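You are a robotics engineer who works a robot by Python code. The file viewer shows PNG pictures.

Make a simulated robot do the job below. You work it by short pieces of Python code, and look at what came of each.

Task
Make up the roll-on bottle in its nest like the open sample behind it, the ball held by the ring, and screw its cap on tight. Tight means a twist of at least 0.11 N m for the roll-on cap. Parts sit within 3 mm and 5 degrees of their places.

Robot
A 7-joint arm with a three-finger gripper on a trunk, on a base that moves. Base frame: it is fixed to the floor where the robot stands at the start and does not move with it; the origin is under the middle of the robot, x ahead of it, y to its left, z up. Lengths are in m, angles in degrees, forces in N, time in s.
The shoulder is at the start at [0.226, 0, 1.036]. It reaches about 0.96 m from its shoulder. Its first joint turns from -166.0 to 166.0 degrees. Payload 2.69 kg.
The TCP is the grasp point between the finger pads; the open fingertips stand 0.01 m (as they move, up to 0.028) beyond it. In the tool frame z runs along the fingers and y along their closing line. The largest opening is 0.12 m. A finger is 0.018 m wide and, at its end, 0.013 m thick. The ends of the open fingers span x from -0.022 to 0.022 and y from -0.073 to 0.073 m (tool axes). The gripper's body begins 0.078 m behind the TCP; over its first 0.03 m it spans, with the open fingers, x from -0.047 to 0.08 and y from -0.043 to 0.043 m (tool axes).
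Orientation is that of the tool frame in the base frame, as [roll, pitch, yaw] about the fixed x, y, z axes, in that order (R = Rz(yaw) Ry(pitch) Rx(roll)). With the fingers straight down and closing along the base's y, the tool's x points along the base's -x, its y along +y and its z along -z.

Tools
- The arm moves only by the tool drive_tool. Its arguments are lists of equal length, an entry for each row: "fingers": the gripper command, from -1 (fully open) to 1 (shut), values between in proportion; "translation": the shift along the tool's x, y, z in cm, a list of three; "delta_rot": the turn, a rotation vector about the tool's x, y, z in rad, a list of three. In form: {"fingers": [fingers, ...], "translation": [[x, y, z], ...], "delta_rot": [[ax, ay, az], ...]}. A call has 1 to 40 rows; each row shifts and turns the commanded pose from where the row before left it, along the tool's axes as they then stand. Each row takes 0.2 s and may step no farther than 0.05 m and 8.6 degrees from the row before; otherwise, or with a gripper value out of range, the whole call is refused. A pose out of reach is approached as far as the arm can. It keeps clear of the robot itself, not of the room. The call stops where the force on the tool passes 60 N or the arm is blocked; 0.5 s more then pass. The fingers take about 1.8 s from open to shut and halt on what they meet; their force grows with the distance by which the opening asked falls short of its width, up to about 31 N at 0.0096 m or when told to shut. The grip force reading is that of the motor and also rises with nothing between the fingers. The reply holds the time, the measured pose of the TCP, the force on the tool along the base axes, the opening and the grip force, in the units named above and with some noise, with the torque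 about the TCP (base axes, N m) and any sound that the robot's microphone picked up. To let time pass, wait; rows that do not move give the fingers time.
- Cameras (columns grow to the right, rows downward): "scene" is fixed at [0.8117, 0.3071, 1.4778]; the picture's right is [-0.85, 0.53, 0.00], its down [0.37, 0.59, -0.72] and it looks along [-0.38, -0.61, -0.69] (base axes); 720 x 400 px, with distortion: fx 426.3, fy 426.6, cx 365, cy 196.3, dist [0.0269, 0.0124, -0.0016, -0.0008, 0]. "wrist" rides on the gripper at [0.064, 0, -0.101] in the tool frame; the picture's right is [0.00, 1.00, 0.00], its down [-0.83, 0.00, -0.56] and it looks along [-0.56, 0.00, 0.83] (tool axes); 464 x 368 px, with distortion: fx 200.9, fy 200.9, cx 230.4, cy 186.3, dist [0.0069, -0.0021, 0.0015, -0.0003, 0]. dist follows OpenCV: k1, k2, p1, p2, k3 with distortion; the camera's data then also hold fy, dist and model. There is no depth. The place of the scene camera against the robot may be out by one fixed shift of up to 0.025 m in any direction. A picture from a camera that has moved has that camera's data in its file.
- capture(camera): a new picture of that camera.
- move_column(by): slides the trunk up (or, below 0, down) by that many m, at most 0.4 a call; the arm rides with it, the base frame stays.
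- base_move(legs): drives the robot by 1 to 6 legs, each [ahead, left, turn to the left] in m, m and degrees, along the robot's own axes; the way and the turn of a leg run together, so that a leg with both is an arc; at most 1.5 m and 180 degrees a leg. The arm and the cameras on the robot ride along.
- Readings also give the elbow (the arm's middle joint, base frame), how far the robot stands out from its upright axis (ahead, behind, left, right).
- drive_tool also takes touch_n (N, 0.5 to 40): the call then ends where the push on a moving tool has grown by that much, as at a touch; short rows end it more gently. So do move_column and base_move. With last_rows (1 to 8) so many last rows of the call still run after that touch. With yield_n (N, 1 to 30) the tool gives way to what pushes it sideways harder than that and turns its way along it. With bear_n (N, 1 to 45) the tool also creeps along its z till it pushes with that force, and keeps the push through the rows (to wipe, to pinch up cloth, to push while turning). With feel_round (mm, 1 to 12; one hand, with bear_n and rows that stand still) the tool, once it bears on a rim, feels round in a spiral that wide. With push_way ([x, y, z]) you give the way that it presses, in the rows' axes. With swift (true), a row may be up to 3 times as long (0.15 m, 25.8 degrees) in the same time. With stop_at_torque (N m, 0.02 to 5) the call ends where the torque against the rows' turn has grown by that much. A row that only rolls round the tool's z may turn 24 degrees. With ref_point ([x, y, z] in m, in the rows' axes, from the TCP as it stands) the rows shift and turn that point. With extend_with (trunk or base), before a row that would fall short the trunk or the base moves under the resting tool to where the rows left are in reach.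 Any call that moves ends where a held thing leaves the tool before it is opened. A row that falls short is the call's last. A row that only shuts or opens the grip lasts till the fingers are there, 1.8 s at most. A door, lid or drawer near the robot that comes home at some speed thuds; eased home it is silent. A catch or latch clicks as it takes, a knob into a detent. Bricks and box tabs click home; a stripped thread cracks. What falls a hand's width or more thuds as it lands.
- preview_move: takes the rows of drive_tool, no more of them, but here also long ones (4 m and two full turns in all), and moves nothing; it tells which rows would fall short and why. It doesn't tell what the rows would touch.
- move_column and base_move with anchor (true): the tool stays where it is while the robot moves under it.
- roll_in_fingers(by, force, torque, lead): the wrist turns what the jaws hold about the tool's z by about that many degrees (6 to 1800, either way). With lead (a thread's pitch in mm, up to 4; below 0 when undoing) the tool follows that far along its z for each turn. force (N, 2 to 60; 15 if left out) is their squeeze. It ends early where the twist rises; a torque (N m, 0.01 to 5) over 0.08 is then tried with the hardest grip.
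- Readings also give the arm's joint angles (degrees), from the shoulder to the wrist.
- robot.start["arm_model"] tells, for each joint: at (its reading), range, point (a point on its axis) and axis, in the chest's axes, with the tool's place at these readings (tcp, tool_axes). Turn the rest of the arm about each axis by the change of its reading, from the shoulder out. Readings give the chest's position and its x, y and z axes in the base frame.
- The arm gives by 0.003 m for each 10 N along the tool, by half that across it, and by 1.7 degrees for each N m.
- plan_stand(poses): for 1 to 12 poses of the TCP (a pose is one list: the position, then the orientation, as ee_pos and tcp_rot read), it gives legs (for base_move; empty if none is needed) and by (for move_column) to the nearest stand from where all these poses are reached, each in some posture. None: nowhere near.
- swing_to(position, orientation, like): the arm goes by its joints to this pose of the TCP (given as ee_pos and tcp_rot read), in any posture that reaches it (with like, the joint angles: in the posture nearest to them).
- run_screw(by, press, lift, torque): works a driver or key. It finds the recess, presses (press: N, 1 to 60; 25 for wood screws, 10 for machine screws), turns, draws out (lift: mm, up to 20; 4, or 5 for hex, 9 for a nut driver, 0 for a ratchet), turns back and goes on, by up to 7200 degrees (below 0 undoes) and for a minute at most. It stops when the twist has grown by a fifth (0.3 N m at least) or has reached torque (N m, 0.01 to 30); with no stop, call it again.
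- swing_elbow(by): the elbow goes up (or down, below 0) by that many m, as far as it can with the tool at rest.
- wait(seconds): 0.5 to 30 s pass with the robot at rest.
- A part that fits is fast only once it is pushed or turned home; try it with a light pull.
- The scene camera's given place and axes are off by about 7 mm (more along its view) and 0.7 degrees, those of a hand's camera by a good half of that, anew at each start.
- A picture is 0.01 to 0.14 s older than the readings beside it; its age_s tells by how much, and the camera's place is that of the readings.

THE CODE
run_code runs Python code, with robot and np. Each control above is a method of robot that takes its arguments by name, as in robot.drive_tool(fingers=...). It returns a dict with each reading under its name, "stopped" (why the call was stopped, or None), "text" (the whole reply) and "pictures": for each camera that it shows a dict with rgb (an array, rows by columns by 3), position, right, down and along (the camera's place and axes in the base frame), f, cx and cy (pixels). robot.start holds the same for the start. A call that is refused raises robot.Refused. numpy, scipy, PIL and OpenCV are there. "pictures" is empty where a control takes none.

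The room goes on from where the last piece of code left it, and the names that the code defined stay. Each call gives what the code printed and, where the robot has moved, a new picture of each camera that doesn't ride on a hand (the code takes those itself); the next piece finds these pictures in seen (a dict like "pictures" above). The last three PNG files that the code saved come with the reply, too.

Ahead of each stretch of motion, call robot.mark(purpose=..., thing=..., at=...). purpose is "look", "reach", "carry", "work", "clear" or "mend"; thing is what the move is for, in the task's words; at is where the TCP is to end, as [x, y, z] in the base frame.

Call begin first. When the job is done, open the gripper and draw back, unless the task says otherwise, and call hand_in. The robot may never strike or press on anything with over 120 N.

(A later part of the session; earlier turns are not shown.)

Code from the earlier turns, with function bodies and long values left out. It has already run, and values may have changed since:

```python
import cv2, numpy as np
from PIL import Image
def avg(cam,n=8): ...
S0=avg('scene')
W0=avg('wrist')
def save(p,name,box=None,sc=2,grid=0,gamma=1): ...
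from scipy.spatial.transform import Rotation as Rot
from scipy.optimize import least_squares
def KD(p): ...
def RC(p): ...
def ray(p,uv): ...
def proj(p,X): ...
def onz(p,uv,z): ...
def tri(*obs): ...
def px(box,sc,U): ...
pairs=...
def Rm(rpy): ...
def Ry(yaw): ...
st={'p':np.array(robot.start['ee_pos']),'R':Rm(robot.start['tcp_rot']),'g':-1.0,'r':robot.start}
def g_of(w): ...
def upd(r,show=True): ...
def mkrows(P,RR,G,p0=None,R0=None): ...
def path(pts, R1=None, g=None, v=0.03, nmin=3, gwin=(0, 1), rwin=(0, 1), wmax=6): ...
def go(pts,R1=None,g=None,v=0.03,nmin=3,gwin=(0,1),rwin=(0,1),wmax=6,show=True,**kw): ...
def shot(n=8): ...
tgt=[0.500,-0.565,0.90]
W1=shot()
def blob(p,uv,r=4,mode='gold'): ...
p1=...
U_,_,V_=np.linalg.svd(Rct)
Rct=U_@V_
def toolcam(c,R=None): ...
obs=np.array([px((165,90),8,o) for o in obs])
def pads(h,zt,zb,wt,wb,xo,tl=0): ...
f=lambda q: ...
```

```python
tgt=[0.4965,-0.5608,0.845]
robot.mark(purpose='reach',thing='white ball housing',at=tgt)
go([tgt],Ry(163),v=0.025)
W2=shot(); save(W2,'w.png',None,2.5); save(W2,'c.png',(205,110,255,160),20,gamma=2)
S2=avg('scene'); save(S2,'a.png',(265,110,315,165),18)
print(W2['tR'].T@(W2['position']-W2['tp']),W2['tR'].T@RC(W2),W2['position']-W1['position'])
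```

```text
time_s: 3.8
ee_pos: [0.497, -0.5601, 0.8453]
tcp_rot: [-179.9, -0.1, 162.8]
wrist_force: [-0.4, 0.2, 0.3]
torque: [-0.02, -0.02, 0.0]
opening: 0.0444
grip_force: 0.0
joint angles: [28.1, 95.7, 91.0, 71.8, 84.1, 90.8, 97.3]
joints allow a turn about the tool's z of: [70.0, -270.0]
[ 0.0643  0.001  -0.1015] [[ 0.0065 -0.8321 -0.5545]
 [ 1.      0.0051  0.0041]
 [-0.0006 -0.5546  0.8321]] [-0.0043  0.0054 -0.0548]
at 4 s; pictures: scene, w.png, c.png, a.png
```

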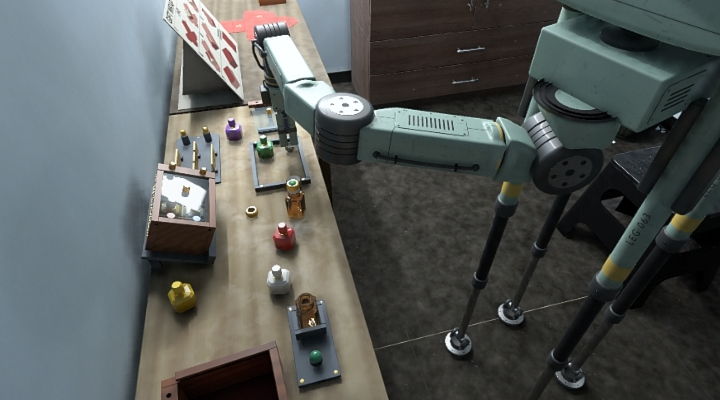

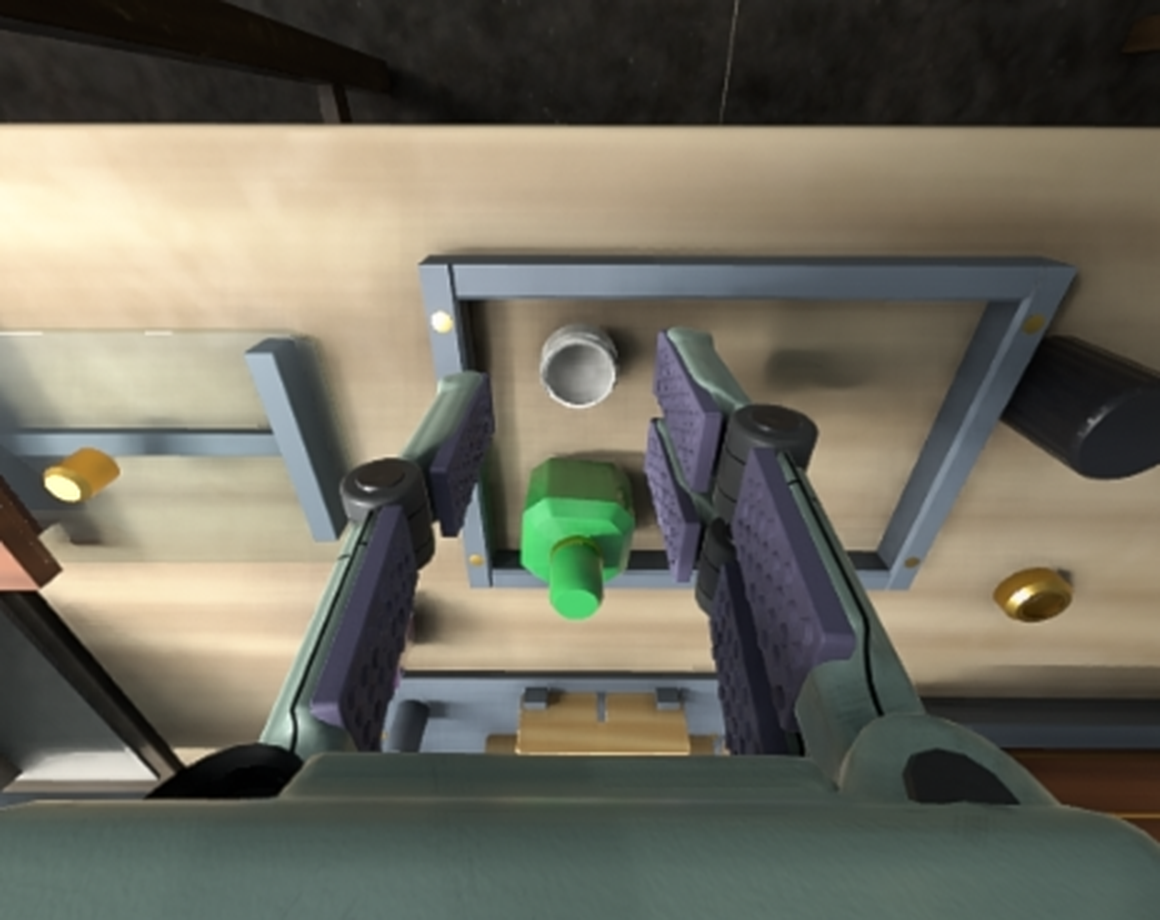

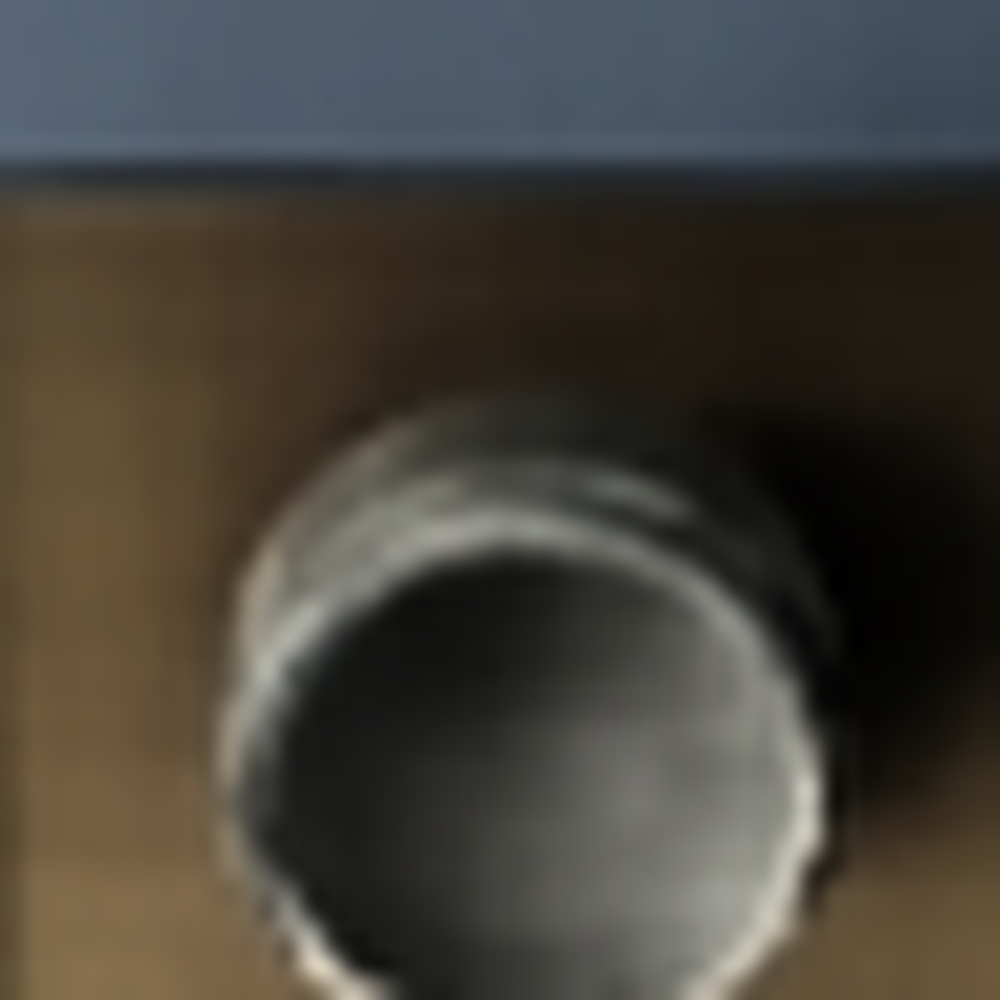

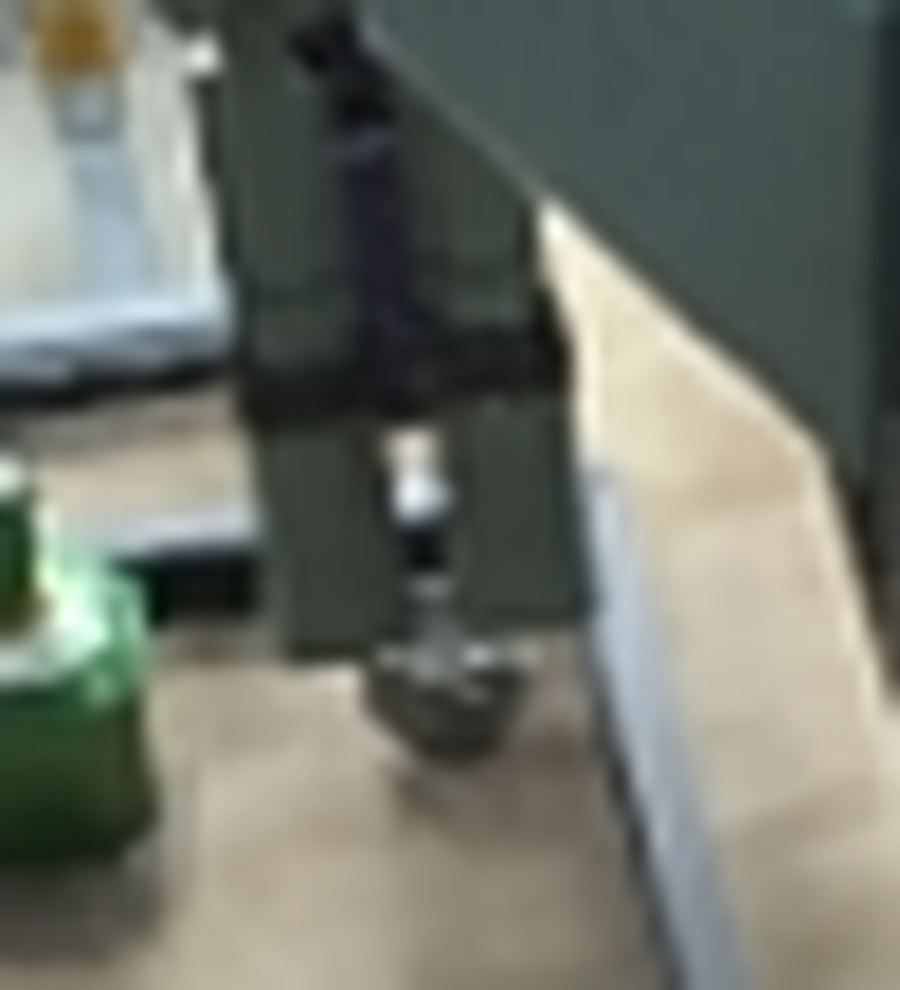

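```python
V={'W0':W0,'W1':W1,'W2':W2,'S':S0}
O={}
def add(v,k,uv,ref=None,r=4):
    if ref: uv=blob(V[v],uv,r,ref)
    O[(v,k)]=uv
f25=lambda u:px((0,0),2.5,u)
for k,u in {'s1':(477,267),'s2':(939,271),'s3':(857,481),'s4':(496,476)}.items(): add('W1',k,f25(u),'gold',5 if k in('s1','s2') else 3)
for k,u in {'s1':(442,321),'s2':(1034,323),'s3':(911,562),'s4':(475,559)}.items(): add('W2',k,f25(u),'gold',6 if k in('s1','s2') else 4)
O[('W1','s1')]=px((165,90),8,(210,134)); O[('W2','s1')]=f25((442,321))
add('W1','green',px((165,90),8,(538,858))); add('W2','green',f25((575,603)))
add('W1','knob',f25((174,398))); add('W2','knob',f25((63,486))); add('W0','knob',px((0,0),2,(128,314))); add('S','knob',px((130,80),5,(693,145)))
add('W1','cap',px((330,90),8,(614,410)))
add('W1','housing',px((214,102),24,(476,530))); add('W2','housing',px((205,110),20,(530,783)))
for k,(a,b) in pairs.items():
    if k=='ring': continue
    if k!='cap': add('S',k,px((235,130),11,a))
    add('W0',k,px((130,130),7,b))
add('S','s4',px((235,130),11,(224,135)))
add('W1','h1',f25((8,320)));add('W1','h2',f25((87,451)));add('W0','h1',px((0,0),2,(63,267)));add('W0','h2',px((0,0),2,(77,322)))
add('S','h1',px((130,80),5,(736,98)));add('S','h2',px((130,80),5,(633,111)))
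add('S','white',px((130,230),5,(732,190)));add('W0','white',px((0,0),2,(644,481)))
def cal(p,q=None):
    q=CAL if q is None else q
    p=dict(p)
    if p['f']>300: R=RC(p)@Rot.from_rotvec(q[6:9]).as_matrix(); p['position']=p['position']+q[9:12]
    else:
        Rt=RC(p)@Rct.T; p['position']=p['position']+Rt@q[3:6]; R=RC(p)@Rot.from_rotvec(q[0:3]).as_matrix()
    p['right'],p['down'],p['along']=R.T; return p
def BA(prior=(-0.001,0,0),sig=(0.0015,0.0007,0.002),same=(('s1','s2','s3','s4'),)):
    global CAL,LM
    ks=[k for k in sorted({k for v,k in O}) if sum(1 for v,j in O if j==k)>1]
    X0=np.array([tri(*[(V[v],O[(v,j)]) for v,j in O if j==k])[0] for k in ks])
    keys=[(v,k) for v,k in O if k in ks]
    def f(x):
        C={v:cal(V[v],x[:12]) for v in V}; X=dict(zip(ks,x[12:].reshape(-1,3)))
        r=[(proj(C[v],X[k])[0]-O[(v,k)])/0.3 for v,k in keys]
        r+=[x[0:3]/0.007,(x[3:6]-prior)/np.array(sig),x[6:9]/0.012,x[9:12]/0.015]
        for g in same: z=np.array([X[k][2] for k in g if k in X]); r.append((z-z.mean())/0.0002)
        return np.concatenate(r)
    r=least_squares(f,np.r_[np.zeros(12),X0.ravel()],x_scale=0.001,loss='soft_l1')
    CAL=r.x[:12]; LM=dict(zip(ks,r.x[12:].reshape(-1,3))); sd=np.sqrt(np.diag(np.linalg.inv(r.jac.T@r.jac)))
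    print('cal',CAL,'\nsd',sd[:12])
    for i,k in enumerate(ks): print(k,LM[k],sd[12+3*i:15+3*i])
    e=r.fun[:2*len(keys)].reshape(-1,2)*.3; print('rms',e.std(),[(k,x.round(1)) for k,x in zip(keys,e) if np.abs(x).max()>0.6])
BA()
save(W2,'c.png',(205,118,258,170),20,gamma=1); save(S0,'a.png',(279,136,300,158),40)
```

```text
cal [ 0.0005  0.0039 -0.0138 -0.0015 -0.0003  0.0004  0.006  -0.0002 -0.0163 -0.0031  0.0242  0.0071] 
sd [0.0029 0.002  0.0042 0.0015 0.0008 0.002  0.0059 0.0054 0.0067 0.0071 0.0057 0.0095]
cap [ 0.5528 -0.405   0.8173] [0.0021 0.0014 0.0023]
green [ 0.5586 -0.5772  0.8353] [0.0018 0.0012 0.0023]
h1 [ 0.4397 -0.7774  0.8058] [0.0013 0.0019 0.0025]
h2 [ 0.4976 -0.7957  0.805 ] [0.0014 0.0024 0.0027]
housing [ 0.4977 -0.5588  0.7984] [0.0017 0.0011 0.0024]
knob [ 0.4843 -0.7336  0.8104] [0.0013 0.0016 0.0023]
red [ 0.6387 -0.2685  0.8329] [0.003  0.0017 0.0027]
s1 [ 0.4719 -0.5956  0.7927] [0.0015 0.0012 0.0023]
s2 [ 0.5227 -0.4213  0.7927] [0.0021 0.0015 0.0023]
s3 [ 0.6197 -0.4494  0.7928] [0.0022 0.0015 0.0023]
s4 [ 0.5688 -0.6239  0.7927] [0.0017 0.0014 0.0023]
sample [ 0.5816 -0.3331  0.8733] [0.0025 0.0015 0.0026]
white [ 0.6909 -0.1727  0.8316] [0.0035 0.0021 0.0029]
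rms 0.47624793205680266 [(('W1', 's1'), array([ 0.4, -0.9])), (('W1', 's2'), array([ 0.7, -1. ])), (('W1', 's4'), array([ 0.8, -0.2])), (('W2', 's1'), array([-0.8,  0.3])), (('W2', 's2'), array([-1.6,  0.5])), (('W2', 's3'), array([-2.2,  0.1])), (('W1', 'green'), array([ 1. , -1.2])), (('W1', 'housing'), array([ 0.9, -1.2])), (('W0', 'h2'), array([-0.8,  0.1]))]
at 4 s; pictures: c.png, a.png
```

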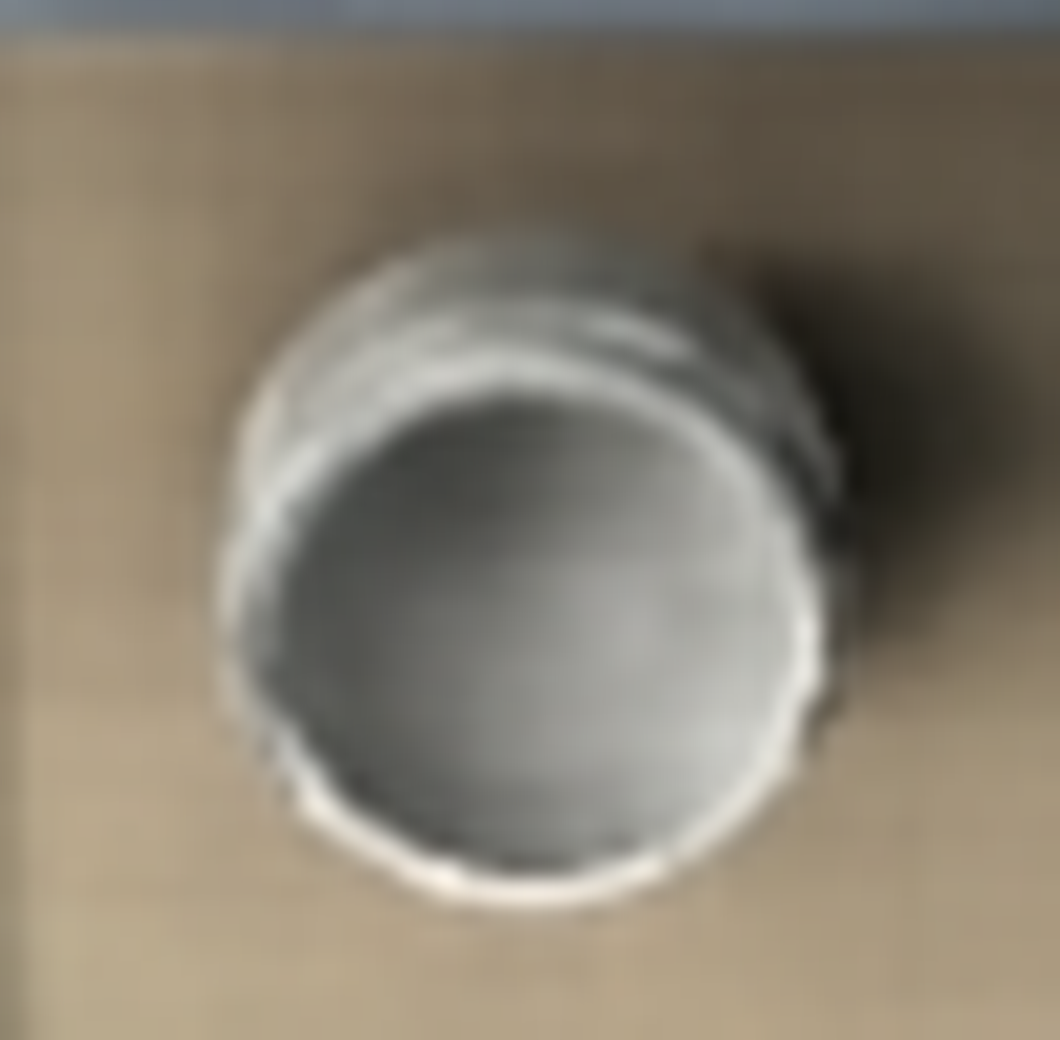

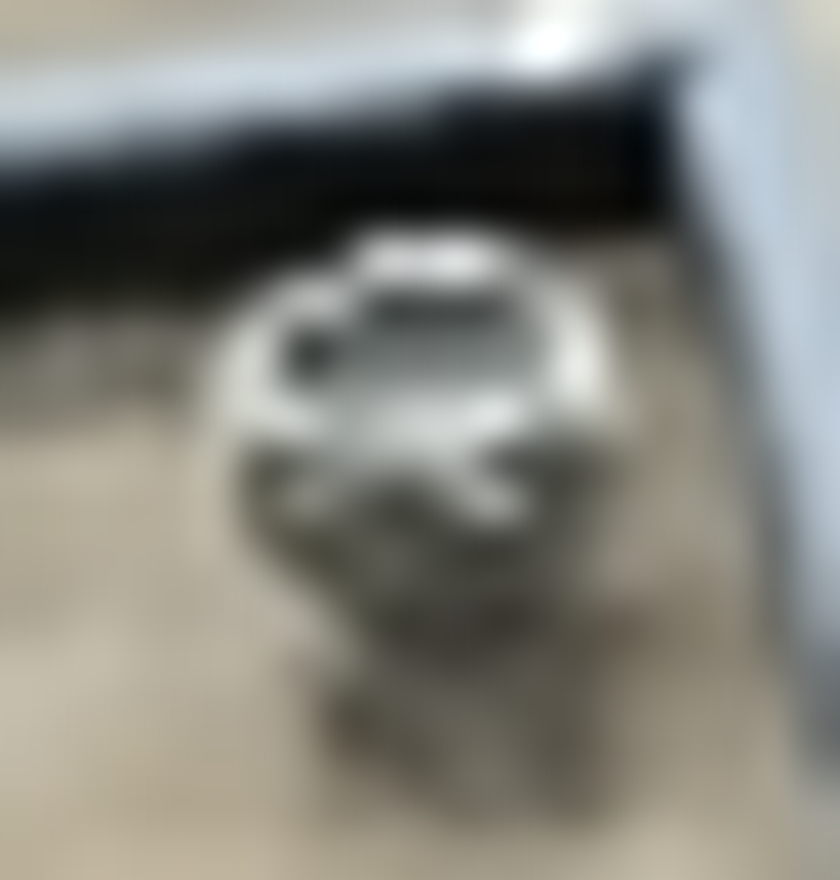

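```python
print(st['r']['text'])
DV={}
def calv(v,q=None,d=None):
    p=cal(V[v],q); d=DV.get(v,np.zeros(6)) if d is None else d
    R=Rot.from_rotvec(d[:3]).as_matrix()@RC(p); p['position']=p['position']+d[3:]; p['right'],p['down'],p['along']=R.T; return p
def BA(prior=(-0.001,0,0),sig=(0.0015,0.0007,0.002),same=(('s1','s2','s3','s4'),),ps=0.0006,rs=0.002,show=None):
    global CAL,LM
    ks=[k for k in sorted({k for v,k in O}) if sum(1 for v,j in O if j==k)>1]
    X0=np.array([tri(*[(cal(V[v]),O[(v,j)]) for v,j in O if j==k])[0] for k in ks])
    vs=[v for v in V if any(a==v for a,b in O)]; n=12+6*len(vs)
    by={v:[k for a,k in O if a==v and k in ks] for v in vs}; keys=[(v,k) for v in vs for k in by[v]]
    def f(x):
        D=x[12:n].reshape(-1,6); X=dict(zip(ks,x[n:].reshape(-1,3)))
        r=[((proj(calv(v,x[:12],d),np.array([X[k] for k in by[v]]))-np.array([O[(v,k)] for k in by[v]]))/0.3).ravel() for v,d in zip(vs,D)]
        r+=[x[0:3]/0.007,(x[3:6]-prior)/np.array(sig),x[6:9]/0.012,x[9:12]/0.015,D[:,:3].ravel()/rs,D[:,3:].ravel()/ps]
        for g in same: z=np.array([X[k][2] for k in g if k in X]); r.append((z-z.mean())/0.0002)
        return np.concatenate(r)
    r=least_squares(f,np.r_[CAL,np.zeros(n-12),X0.ravel()],x_scale=0.001,loss='soft_l1',f_scale=2,max_nfev=30)
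    CAL=r.x[:12]; LM=dict(zip(ks,r.x[n:].reshape(-1,3))); sd=np.sqrt(np.diag(np.linalg.inv(r.jac.T@r.jac)))
    DV.update(zip(vs,r.x[12:n].reshape(-1,6)))
    print('cal',CAL,'\nsd',sd[:12]); 
    for v in vs: print(v,DV[v])
    for i,k in enumerate(ks): 
        if show is None or k in show: print(k,LM[k],sd[n+3*i:n+3+3*i])
    e=r.fun[:2*len(keys)].reshape(-1,2)*.3; print('rms',e.std(),[(k,x.round(1)) for k,x in zip(keys,e) if np.abs(x).max()>0.6])
BA()
def circ(c,r,n=60): t=np.linspace(0,2*np.pi,n); return np.array(c)+np.c_[r*np.cos(t),r*np.sin(t),0*t]
def overlay(p,curves,name,box,sc,gamma=1):
    save(p,name,box,sc,gamma=gamma); im=np.array(Image.open(name))
    cols=[(255,0,0),(0,255,0),(0,120,255),(255,255,0),(255,0,255),(0,255,255)]
    for i,c in enumerate(curves):
        q=(proj(p,c)-box[:2]+.5)*sc
        for a in q: cv2.circle(im,(int(a[0]),int(a[1])),2,cols[i%6],-1)
    Image.fromarray(im).save(name)
H=LM['housing']; ez=np.array([0,0,1.])
cs=[circ(H,0.0115),circ(H-0.004*ez,0.0125),circ(H-0.013*ez,0.0125),circ(H-0.023*ez,0.008)]
overlay(calv('W2'),cs,'c.png',(205,118,258,170),18); overlay(calv('S'),cs,'a.png',(279,136,300,158),35)
```

```text
time_s: 3.8
ee_pos: [0.497, -0.5601, 0.8453]
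tcp_rot: [-179.9, -0.1, 162.8]
wrist_force: [-0.4, 0.2, 0.3]
torque: [-0.02, -0.02, 0.0]
opening: 0.0444
grip_force: 0.0
joint angles: [28.1, 95.7, 91.0, 71.8, 84.1, 90.8, 97.3]
elbow: [0.5255, -0.1996, 1.0725]
joints allow a turn about the tool's z of: [70.0, -270.0]
trunk travel left (down, up): [-0.613, 0.0]
robot x, y, heading: [-0.0026, -0.0012, 0.1]
stands out: [0.591, 0.306, 0.306, 0.608]
chest position: [0.125, -0.001, 1.0367]
chest axes: [[1.0, 0.0, 0.0], [0.0, 1.0, 0.0], [0.0, 0.0, 1.0]]
cal [-0.0015 -0.0007 -0.0072 -0.0014 -0.0001  0.0001  0.0046  0.0039 -0.0101 -0.0011  0.0141  0.0044] 
sd [0.0039 0.0034 0.005  0.0015 0.0007 0.002  0.0054 0.0059 0.0065 0.007  0.0054 0.0081]
W0 [ 0.001  -0.0013  0.0002  0.0003  0.0002 -0.    ]
W1 [-0.      0.0008  0.0012 -0.0007  0.0005  0.    ]
W2 [-0.0009  0.0007 -0.0009  0.0004 -0.0007  0.    ]
S [ 0.      0.0003  0.0001 -0.      0.      0.    ]
cap [ 0.5525 -0.4064  0.8191] [0.0021 0.0015 0.0024]
green [ 0.5576 -0.5783  0.837 ] [0.0019 0.0013 0.0023]
h1 [ 0.4377 -0.7768  0.8064] [0.0019 0.0022 0.0026]
h2 [ 0.4952 -0.7943  0.8066] [0.002  0.0024 0.0026]
housing [ 0.4974 -0.5595  0.8003] [0.0017 0.0012 0.0024]
knob [ 0.4824 -0.732   0.8128] [0.0018 0.0019 0.0024]
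red [ 0.6393 -0.2712  0.8361] [0.0028 0.0019 0.0027]
s1 [ 0.4715 -0.5955  0.7949] [0.0017 0.0013 0.0023]
s2 [ 0.5231 -0.4233  0.7949] [0.002  0.0014 0.0023]
s3 [ 0.6189 -0.4511  0.795 ] [0.0022 0.0016 0.0023]
s4 [ 0.5669 -0.6245  0.7949] [0.0019 0.0015 0.0023]
sample [ 0.5821 -0.335   0.8758] [0.0024 0.0016 0.0025]
white [ 0.6916 -0.1765  0.8353] [0.0033 0.0022 0.0029]
rms 0.16176393268878966 []
at 4 s; pictures: c.png, a.png
```

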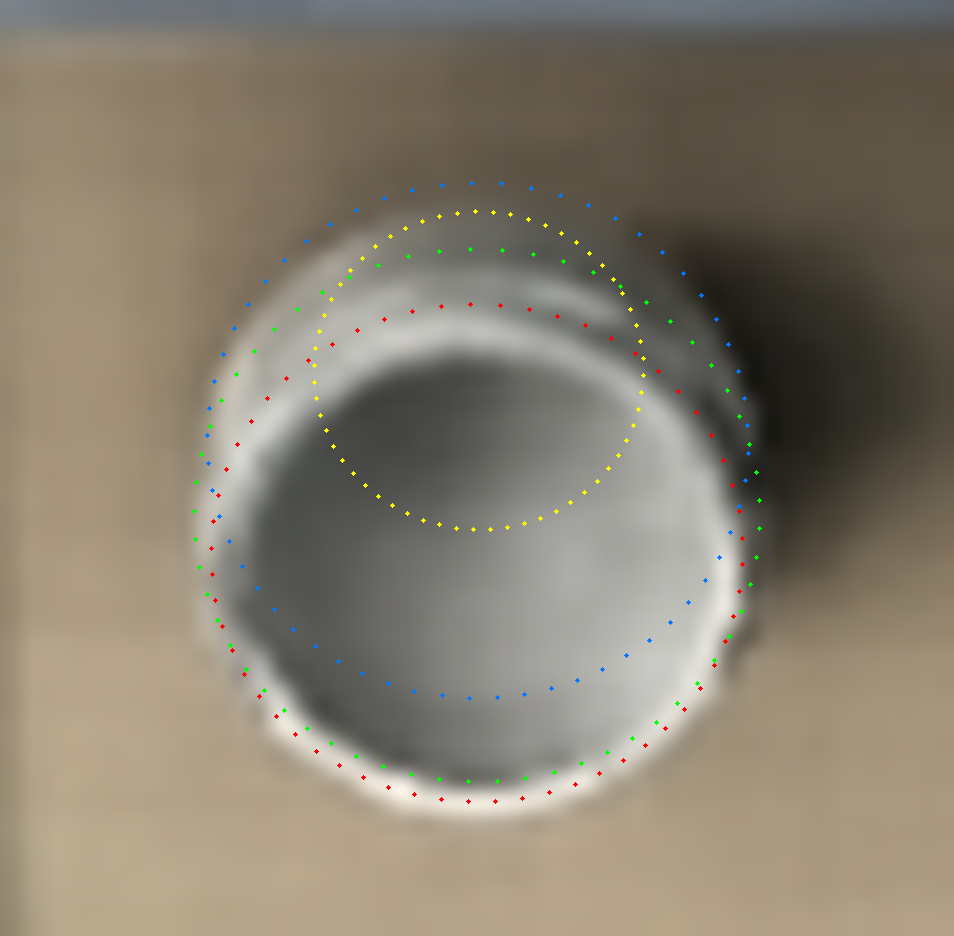

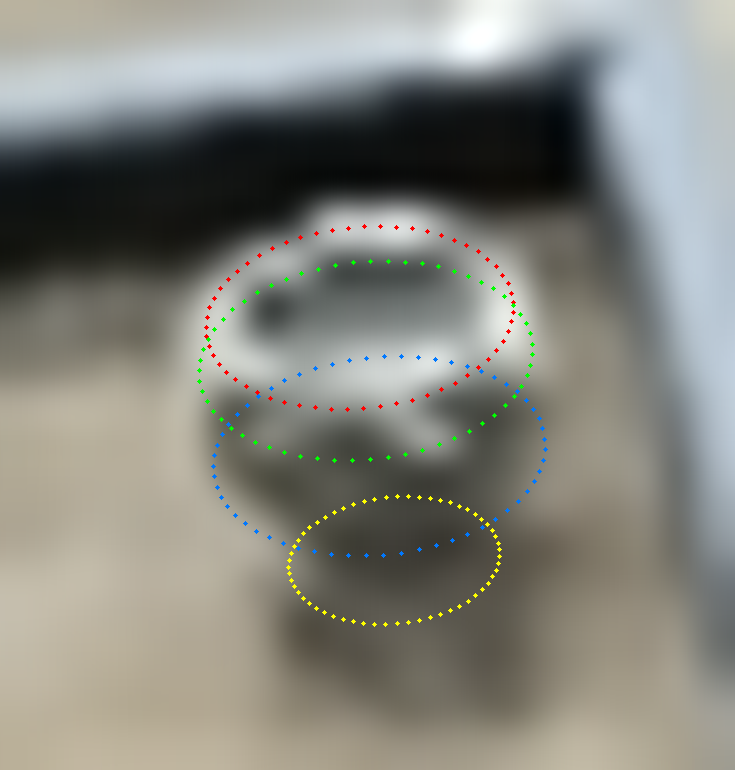

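```python
tgt=[0.498,-0.5595,0.8195]
robot.mark(purpose='reach',thing='white ball housing',at=tgt)
go([tgt],Ry(163),g_of(0.036),v=0.015)
W3=shot(); V['W3']=W3; save(W3,'w.png',None,2.5); save(W3,'c.png',(175,115,290,215),10)
print(W3['tR'].T@(W3['position']-W3['tp']))
def track(v,ks,r=4):
    for k in ks:
        u=proj(cal(V[v]),LM[k])[0]
        add(v,k,u,'gold',r); print(k,u,np.array(O[(v,k)])-u)
track('W3',['s2'],7); track('W3',['s3'],5)
```

```text
time_s: 4.9
ee_pos: [0.4971, -0.5609, 0.8208]
tcp_rot: [179.7, 0.5, 162.9]
wrist_force: [0.2, -0.1, 0.0]
torque: [-0.03, -0.02, 0.0]
opening: 0.0352
grip_force: 0.1
joint angles: [28.2, 94.1, 92.7, 72.3, 85.8, 88.9, 96.7]
joints allow a turn about the tool's z of: [70.0, -270.0]
[ 0.0642  0.0004 -0.1002]
s2 [443.36   140.7508] [-1.3481  0.5262]
s3 [380.2766 242.9738] [3.8105 2.9344]
at 5 s; pictures: scene, w.png, c.png
```

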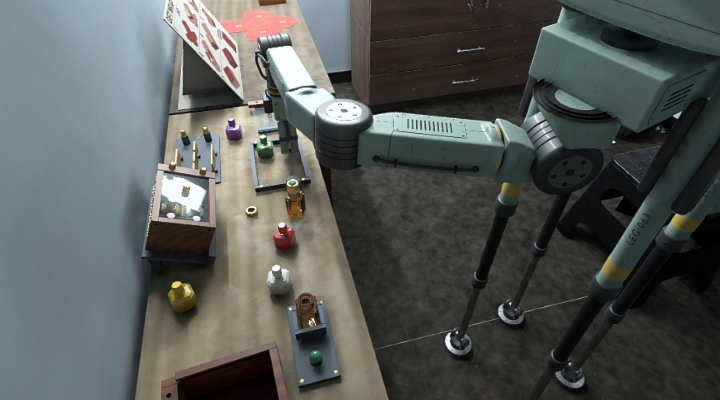

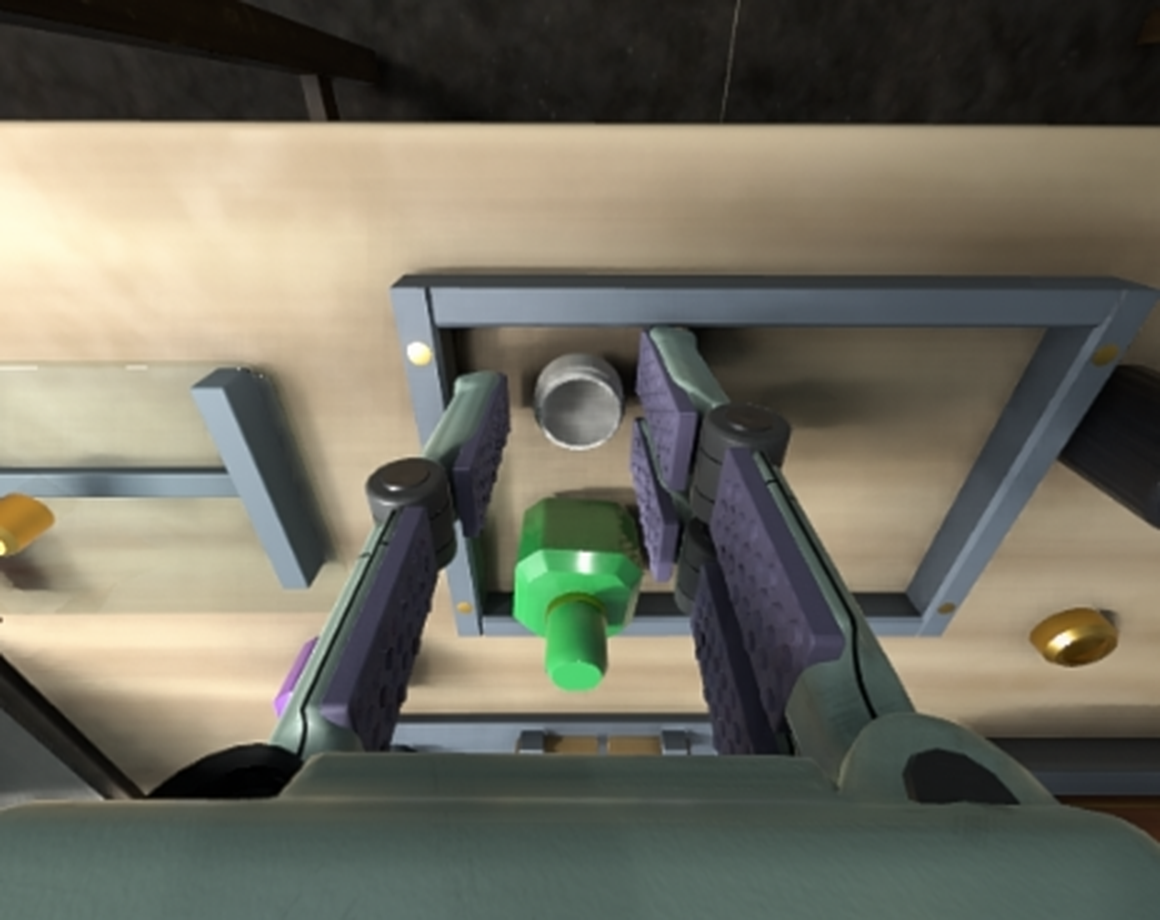

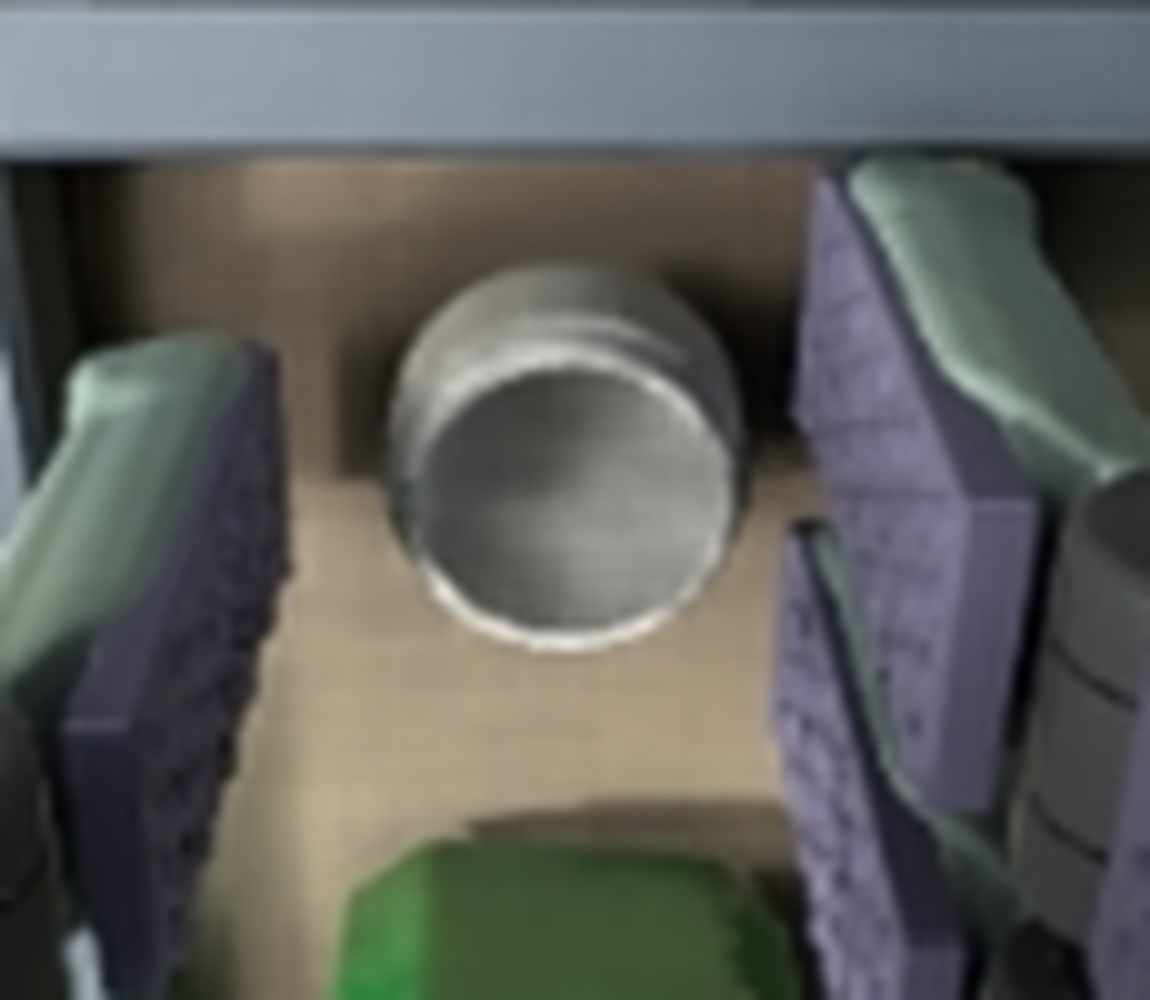

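```python
add('W3','s1',f25((419,353))); add('W3','s2',f25((1104,354))); add('W3','s3',f25((947,608))); add('W3','s4',f25((464,608)))
add('W3','housing',px((175,115),10,(569,498))); add('W3','green',f25((575,675)))
WS=[W0,W1,W2,W3]
Rct=np.mean([w['tR'].T@RC(w) for w in WS],0); U_,_,V_=np.linalg.svd(Rct); Rct=U_@V_
Tct=np.mean([w['tR'].T@(w['position']-w['tp']) for w in WS],0); print(Tct)
for w in WS: print(Rot.from_matrix(RC(w)@Rct.T).as_euler('xyz',degrees=True),Rot.from_matrix(w['tR']).as_euler('xyz',degrees=True))
BA(prior=(0,0,0),sig=(0.001,0.0007,0.0015))
def tcp_of(p): # calibrated picture -> tcp pose
    Rt=RC(p)@Rot.from_rotvec(CAL[:3]).as_matrix().T@Rct.T; return p['position']-Rt@(Tct+CAL[3:6]),Rt
t,Rt=tcp_of(calv('W3')); print(t,Rot.from_matrix(Rt).as_euler('xyz',degrees=True),Rt.T@(LM['housing']-t))
TC=lambda:toolcam(Tct+CAL[3:6],Rct@Rot.from_rotvec(CAL[:3]).as_matrix())
q=TC(); q['rgb']=W3['rgb']
overlay(q,[pads(0.018,0.028,-0.021,0.0077,0.009,0.013,0.001),circ([0,0,0.020],0.011)],'c.png',(175,115,290,215),10)
```

```text
[ 0.0641  0.0008 -0.1013]
[-179.9868    0.0717  179.9491] [180.    0.  179.9]
[-179.948    -0.2088  163.2655] [-179.9   -0.1  163.3]
[-179.8962   -0.0985  162.8648] [-179.9   -0.1  162.8]
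[179.7303   0.5351 162.8204] [179.7   0.5 162.9]
cal [-0.0029  0.0002 -0.0058 -0.0002 -0.0001  0.0001  0.0033  0.0044 -0.0088 -0.001   0.0149  0.0067] 
sd [0.0035 0.0032 0.0048 0.001  0.0007 0.0015 0.0054 0.0058 0.0063 0.0067 0.0052 0.0079]
W0 [ 0.0006 -0.0012  0.0002  0.0002  0.0001  0.    ]
W1 [-0.0006  0.0009  0.0008 -0.0006  0.0003 -0.0001]
W2 [-0.0017  0.0008 -0.0012  0.0006 -0.0009 -0.0001]
S [ 0.0001  0.0003  0.0001 -0.      0.      0.    ]
W3 [ 0.0017 -0.0006  0.0005 -0.0002  0.0002  0.0002]
cap [ 0.5519 -0.4061  0.8192] [0.0017 0.0014 0.002 ]
green [ 0.5567 -0.5782  0.8372] [0.0014 0.0011 0.0017]
h1 [ 0.4367 -0.7764  0.8063] [0.0015 0.002  0.0022]
h2 [ 0.4942 -0.794   0.8066] [0.0017 0.0022 0.0022]
housing [ 0.4966 -0.5592  0.8004] [0.0013 0.001  0.0019]
knob [ 0.4814 -0.7316  0.8128] [0.0014 0.0017 0.002 ]
red [ 0.639  -0.2709  0.8363] [0.0024 0.0017 0.0022]
s1 [ 0.4707 -0.5952  0.7949] [0.0012 0.0011 0.0018]
s2 [ 0.5225 -0.4229  0.7948] [0.0015 0.0013 0.0018]
s3 [ 0.6185 -0.4511  0.7949] [0.0017 0.0015 0.0018]
s4 [ 0.5663 -0.6245  0.7949] [0.0015 0.0013 0.0018]
sample [ 0.5816 -0.3348  0.876 ] [0.002  0.0015 0.002 ]
white [ 0.6916 -0.176   0.8357] [0.0029 0.0021 0.0024]
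rms 0.16821190013185805 [(('W2', 's3'), array([-0.6, -0.2]))]
[ 0.4968 -0.561   0.8199] [179.6257   0.5383 162.8496] [0.0008 0.0016 0.0195]
at 5 s; pictures: c.png
```

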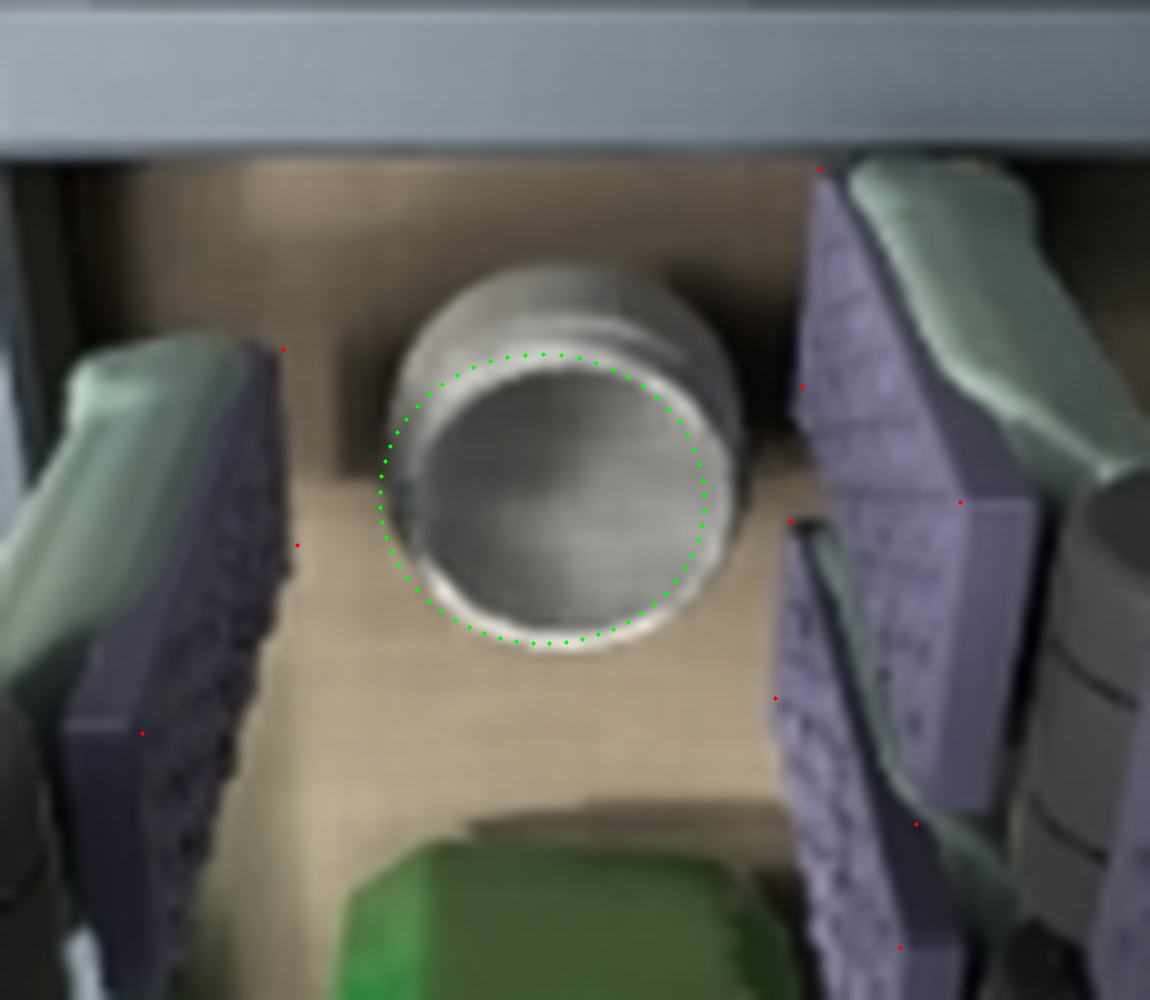

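```python
def rows(G,T=None,D=None,show=True,**kw):
    n=len(G); T=list(T or []); D=list(D or [])
    T+=[[0,0,0]]*(n-len(T)); D+=[[0,0,0]]*(n-len(D))
    r=robot.drive_tool(fingers=[float(g) for g in G],translation=T,delta_rot=D,**kw); st['g']=float(G[-1]); return upd(r,show)
robot.mark(purpose='reach',thing='white ball housing',at=[0.4968,-0.5594,0.8193])
rows([g_of(0.031),g_of(0.023),1],[[0.04,0.15,0.06]])
W4=shot(); q=TC(); q['rgb']=W4['rgb']
overlay(q,[pads(0.012,0.028,-0.021,0.0077,0.009,0.013,0.001),circ([0,0,0.019],0.011)],'c.png',(175,115,290,215),10)
```

```text
time_s: 6.4
ee_pos: [0.4996, -0.56, 0.8195]
tcp_rot: [179.7, 0.3, 162.9]
wrist_force: [0.0, -0.3, 0.1]
mean force: [-0.11, 0.26, -0.07]
torque: [-0.02, -0.06, 0.0]
opening: 0.0246
grip_force: 28.3
joint angles: [28.0, 94.0, 92.6, 72.4, 85.7, 89.0, 96.8]
joints allow a turn about the tool's z of: [70.0, -270.0]
at 6 s; pictures: scene, c.png
```

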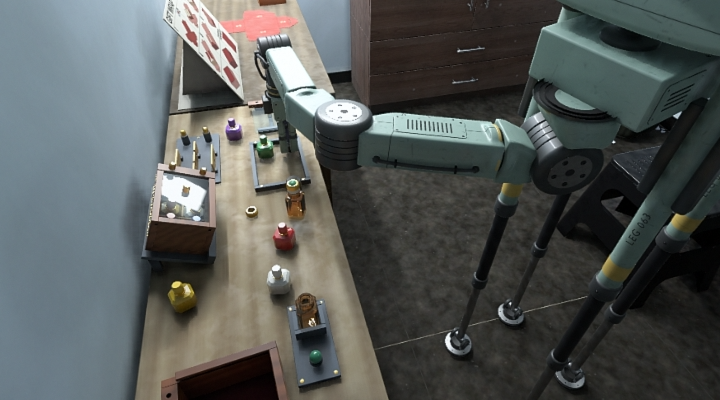

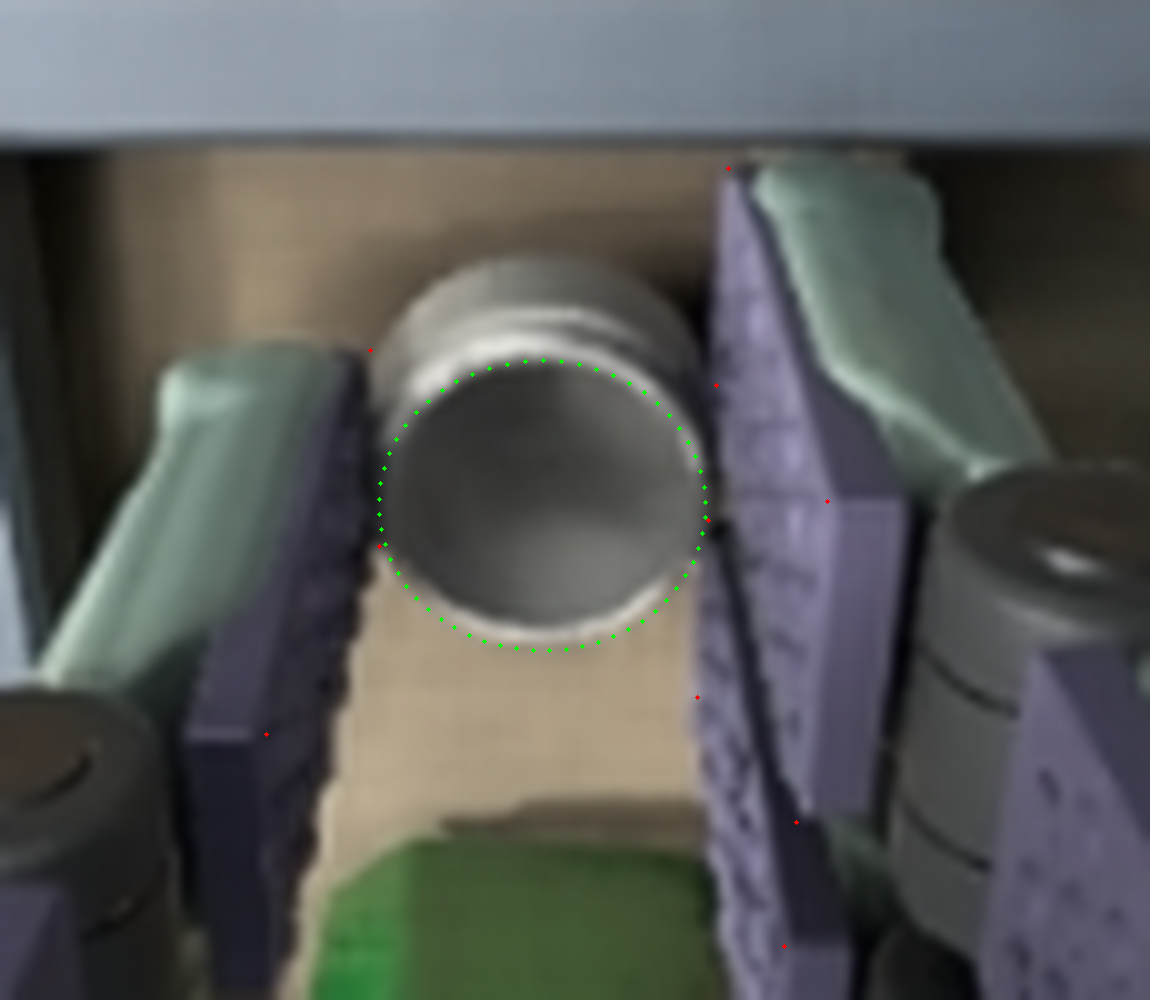

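```python
SC=calv('S')
for z in (0.85,0.855,0.86): print('mouth',onz(SC,px((275,280),9,(275,178)),z))
AM=robot.start['arm_model']
def fk(r):
    q=np.radians(np.array(r['joint angles'])-AM['at']); p=np.array(AM['tcp']); R=np.array(AM['tool_axes']).T
    for i in range(6,-1,-1):
        Q=Rot.from_rotvec(np.array(AM['axis'][i])*q[i]).as_matrix(); c=np.array(AM['point'][i]); p=c+Q@(p-c); R=Q@R
    return p+np.array(r['chest position']),Rot.from_matrix(R).as_euler('xyz',degrees=True)
print(fk(st['r']),tcp_of(cal(W4))[0])
tgt=[0.635,-0.20,0.975]
pts=[[0.498,-0.56,0.97],[0.52,-0.50,0.99],tgt]
print(robot.preview_move(**path(pts,Ry(163),v=0.045))['text'])
robot.mark(purpose='carry',thing='white ball housing',at=tgt)
go(pts,Ry(163),v=0.045)
W5=shot(); V['W5']=W5; WS+=[W4,W5]; save(W5,'w.png',None,2.5); print(fk(st['r']),tcp_of(cal(W5))[0])
```

```text
mouth [ 0.6784 -0.0766  0.85  ]
mouth [ 0.6794 -0.0735  0.855 ]
mouth [ 0.6805 -0.0703  0.86  ]
(array([ 0.4975, -0.5605,  0.8197]), array([179.7071,   0.2666, 162.9277])) [ 0.4985 -0.5602  0.8206]
every row is in reach
time_s: 10.3
ee_pos: [0.6335, -0.1993, 0.973]
tcp_rot: [179.9, 0.0, 162.9]
wrist_force: [0.0, 0.1, -0.5]
torque: [0.03, -0.01, 0.0]
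opening: 0.0246
grip_force: 28.3
joint angles: [-29.5, 103.4, 73.9, 107.0, 72.3, 101.1, 116.0]
joints allow a turn about the tool's z of: [60.0, -290.0]
(array([ 0.6323, -0.2006,  0.9732]), array([179.8281,   0.0533, 162.8865])) [ 0.6328 -0.1992  0.9738]
at 10 s; pictures: scene, w.png
```

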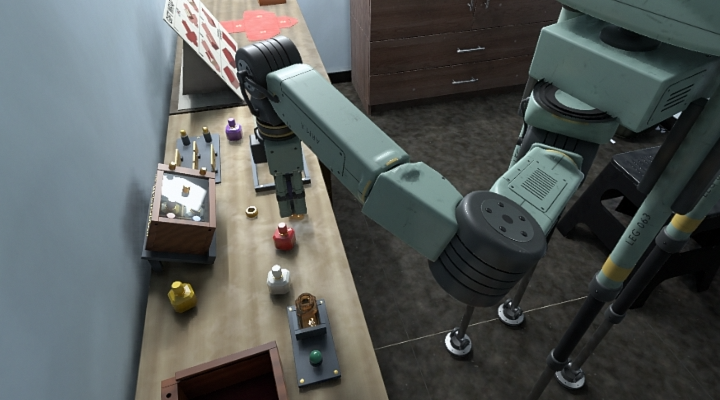

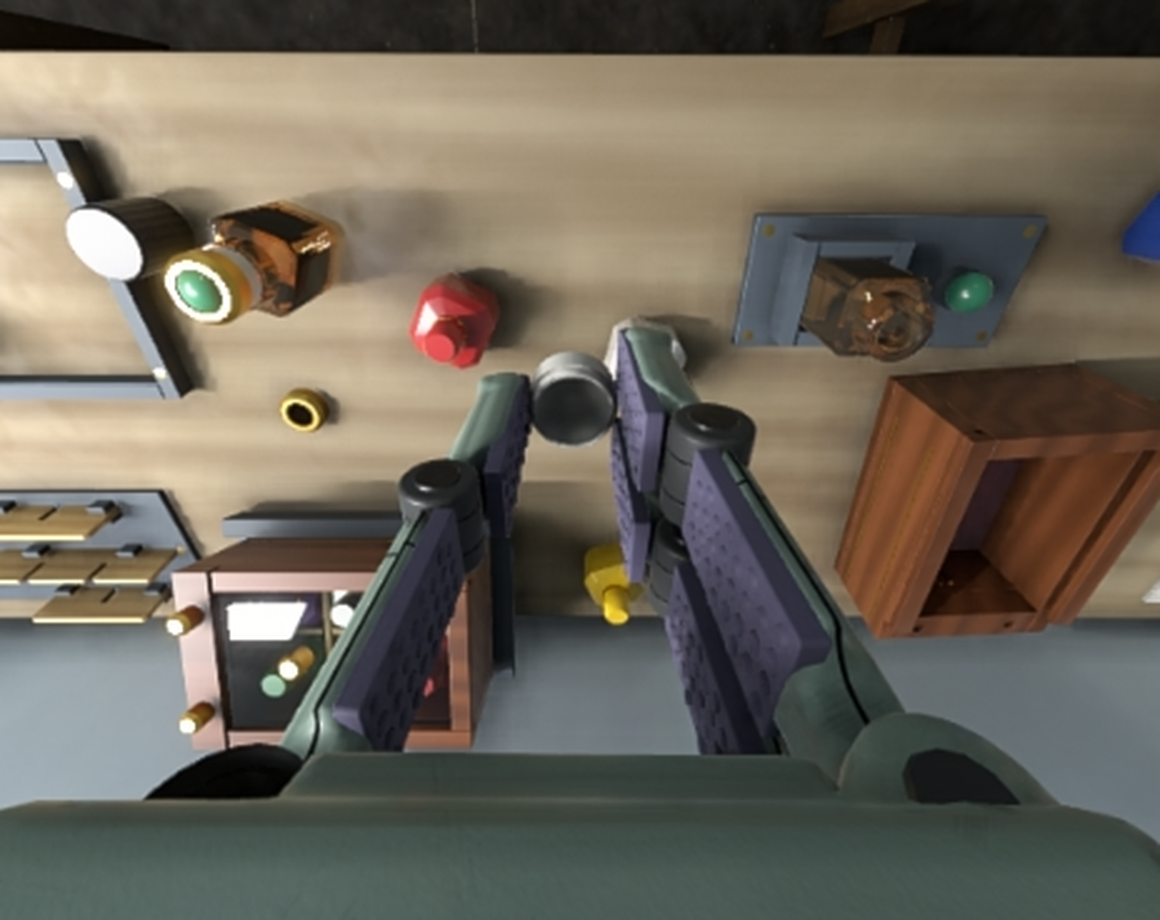

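```python
save(W5,'a.png',(15,60,145,180),9); save(W5,'b.png',(285,75,430,185),8); S5=avg('scene'); save(S5,'c.png',(265,180,320,235),16)
```

```text
at 10 s; pictures: a.png, b.png, c.png
```

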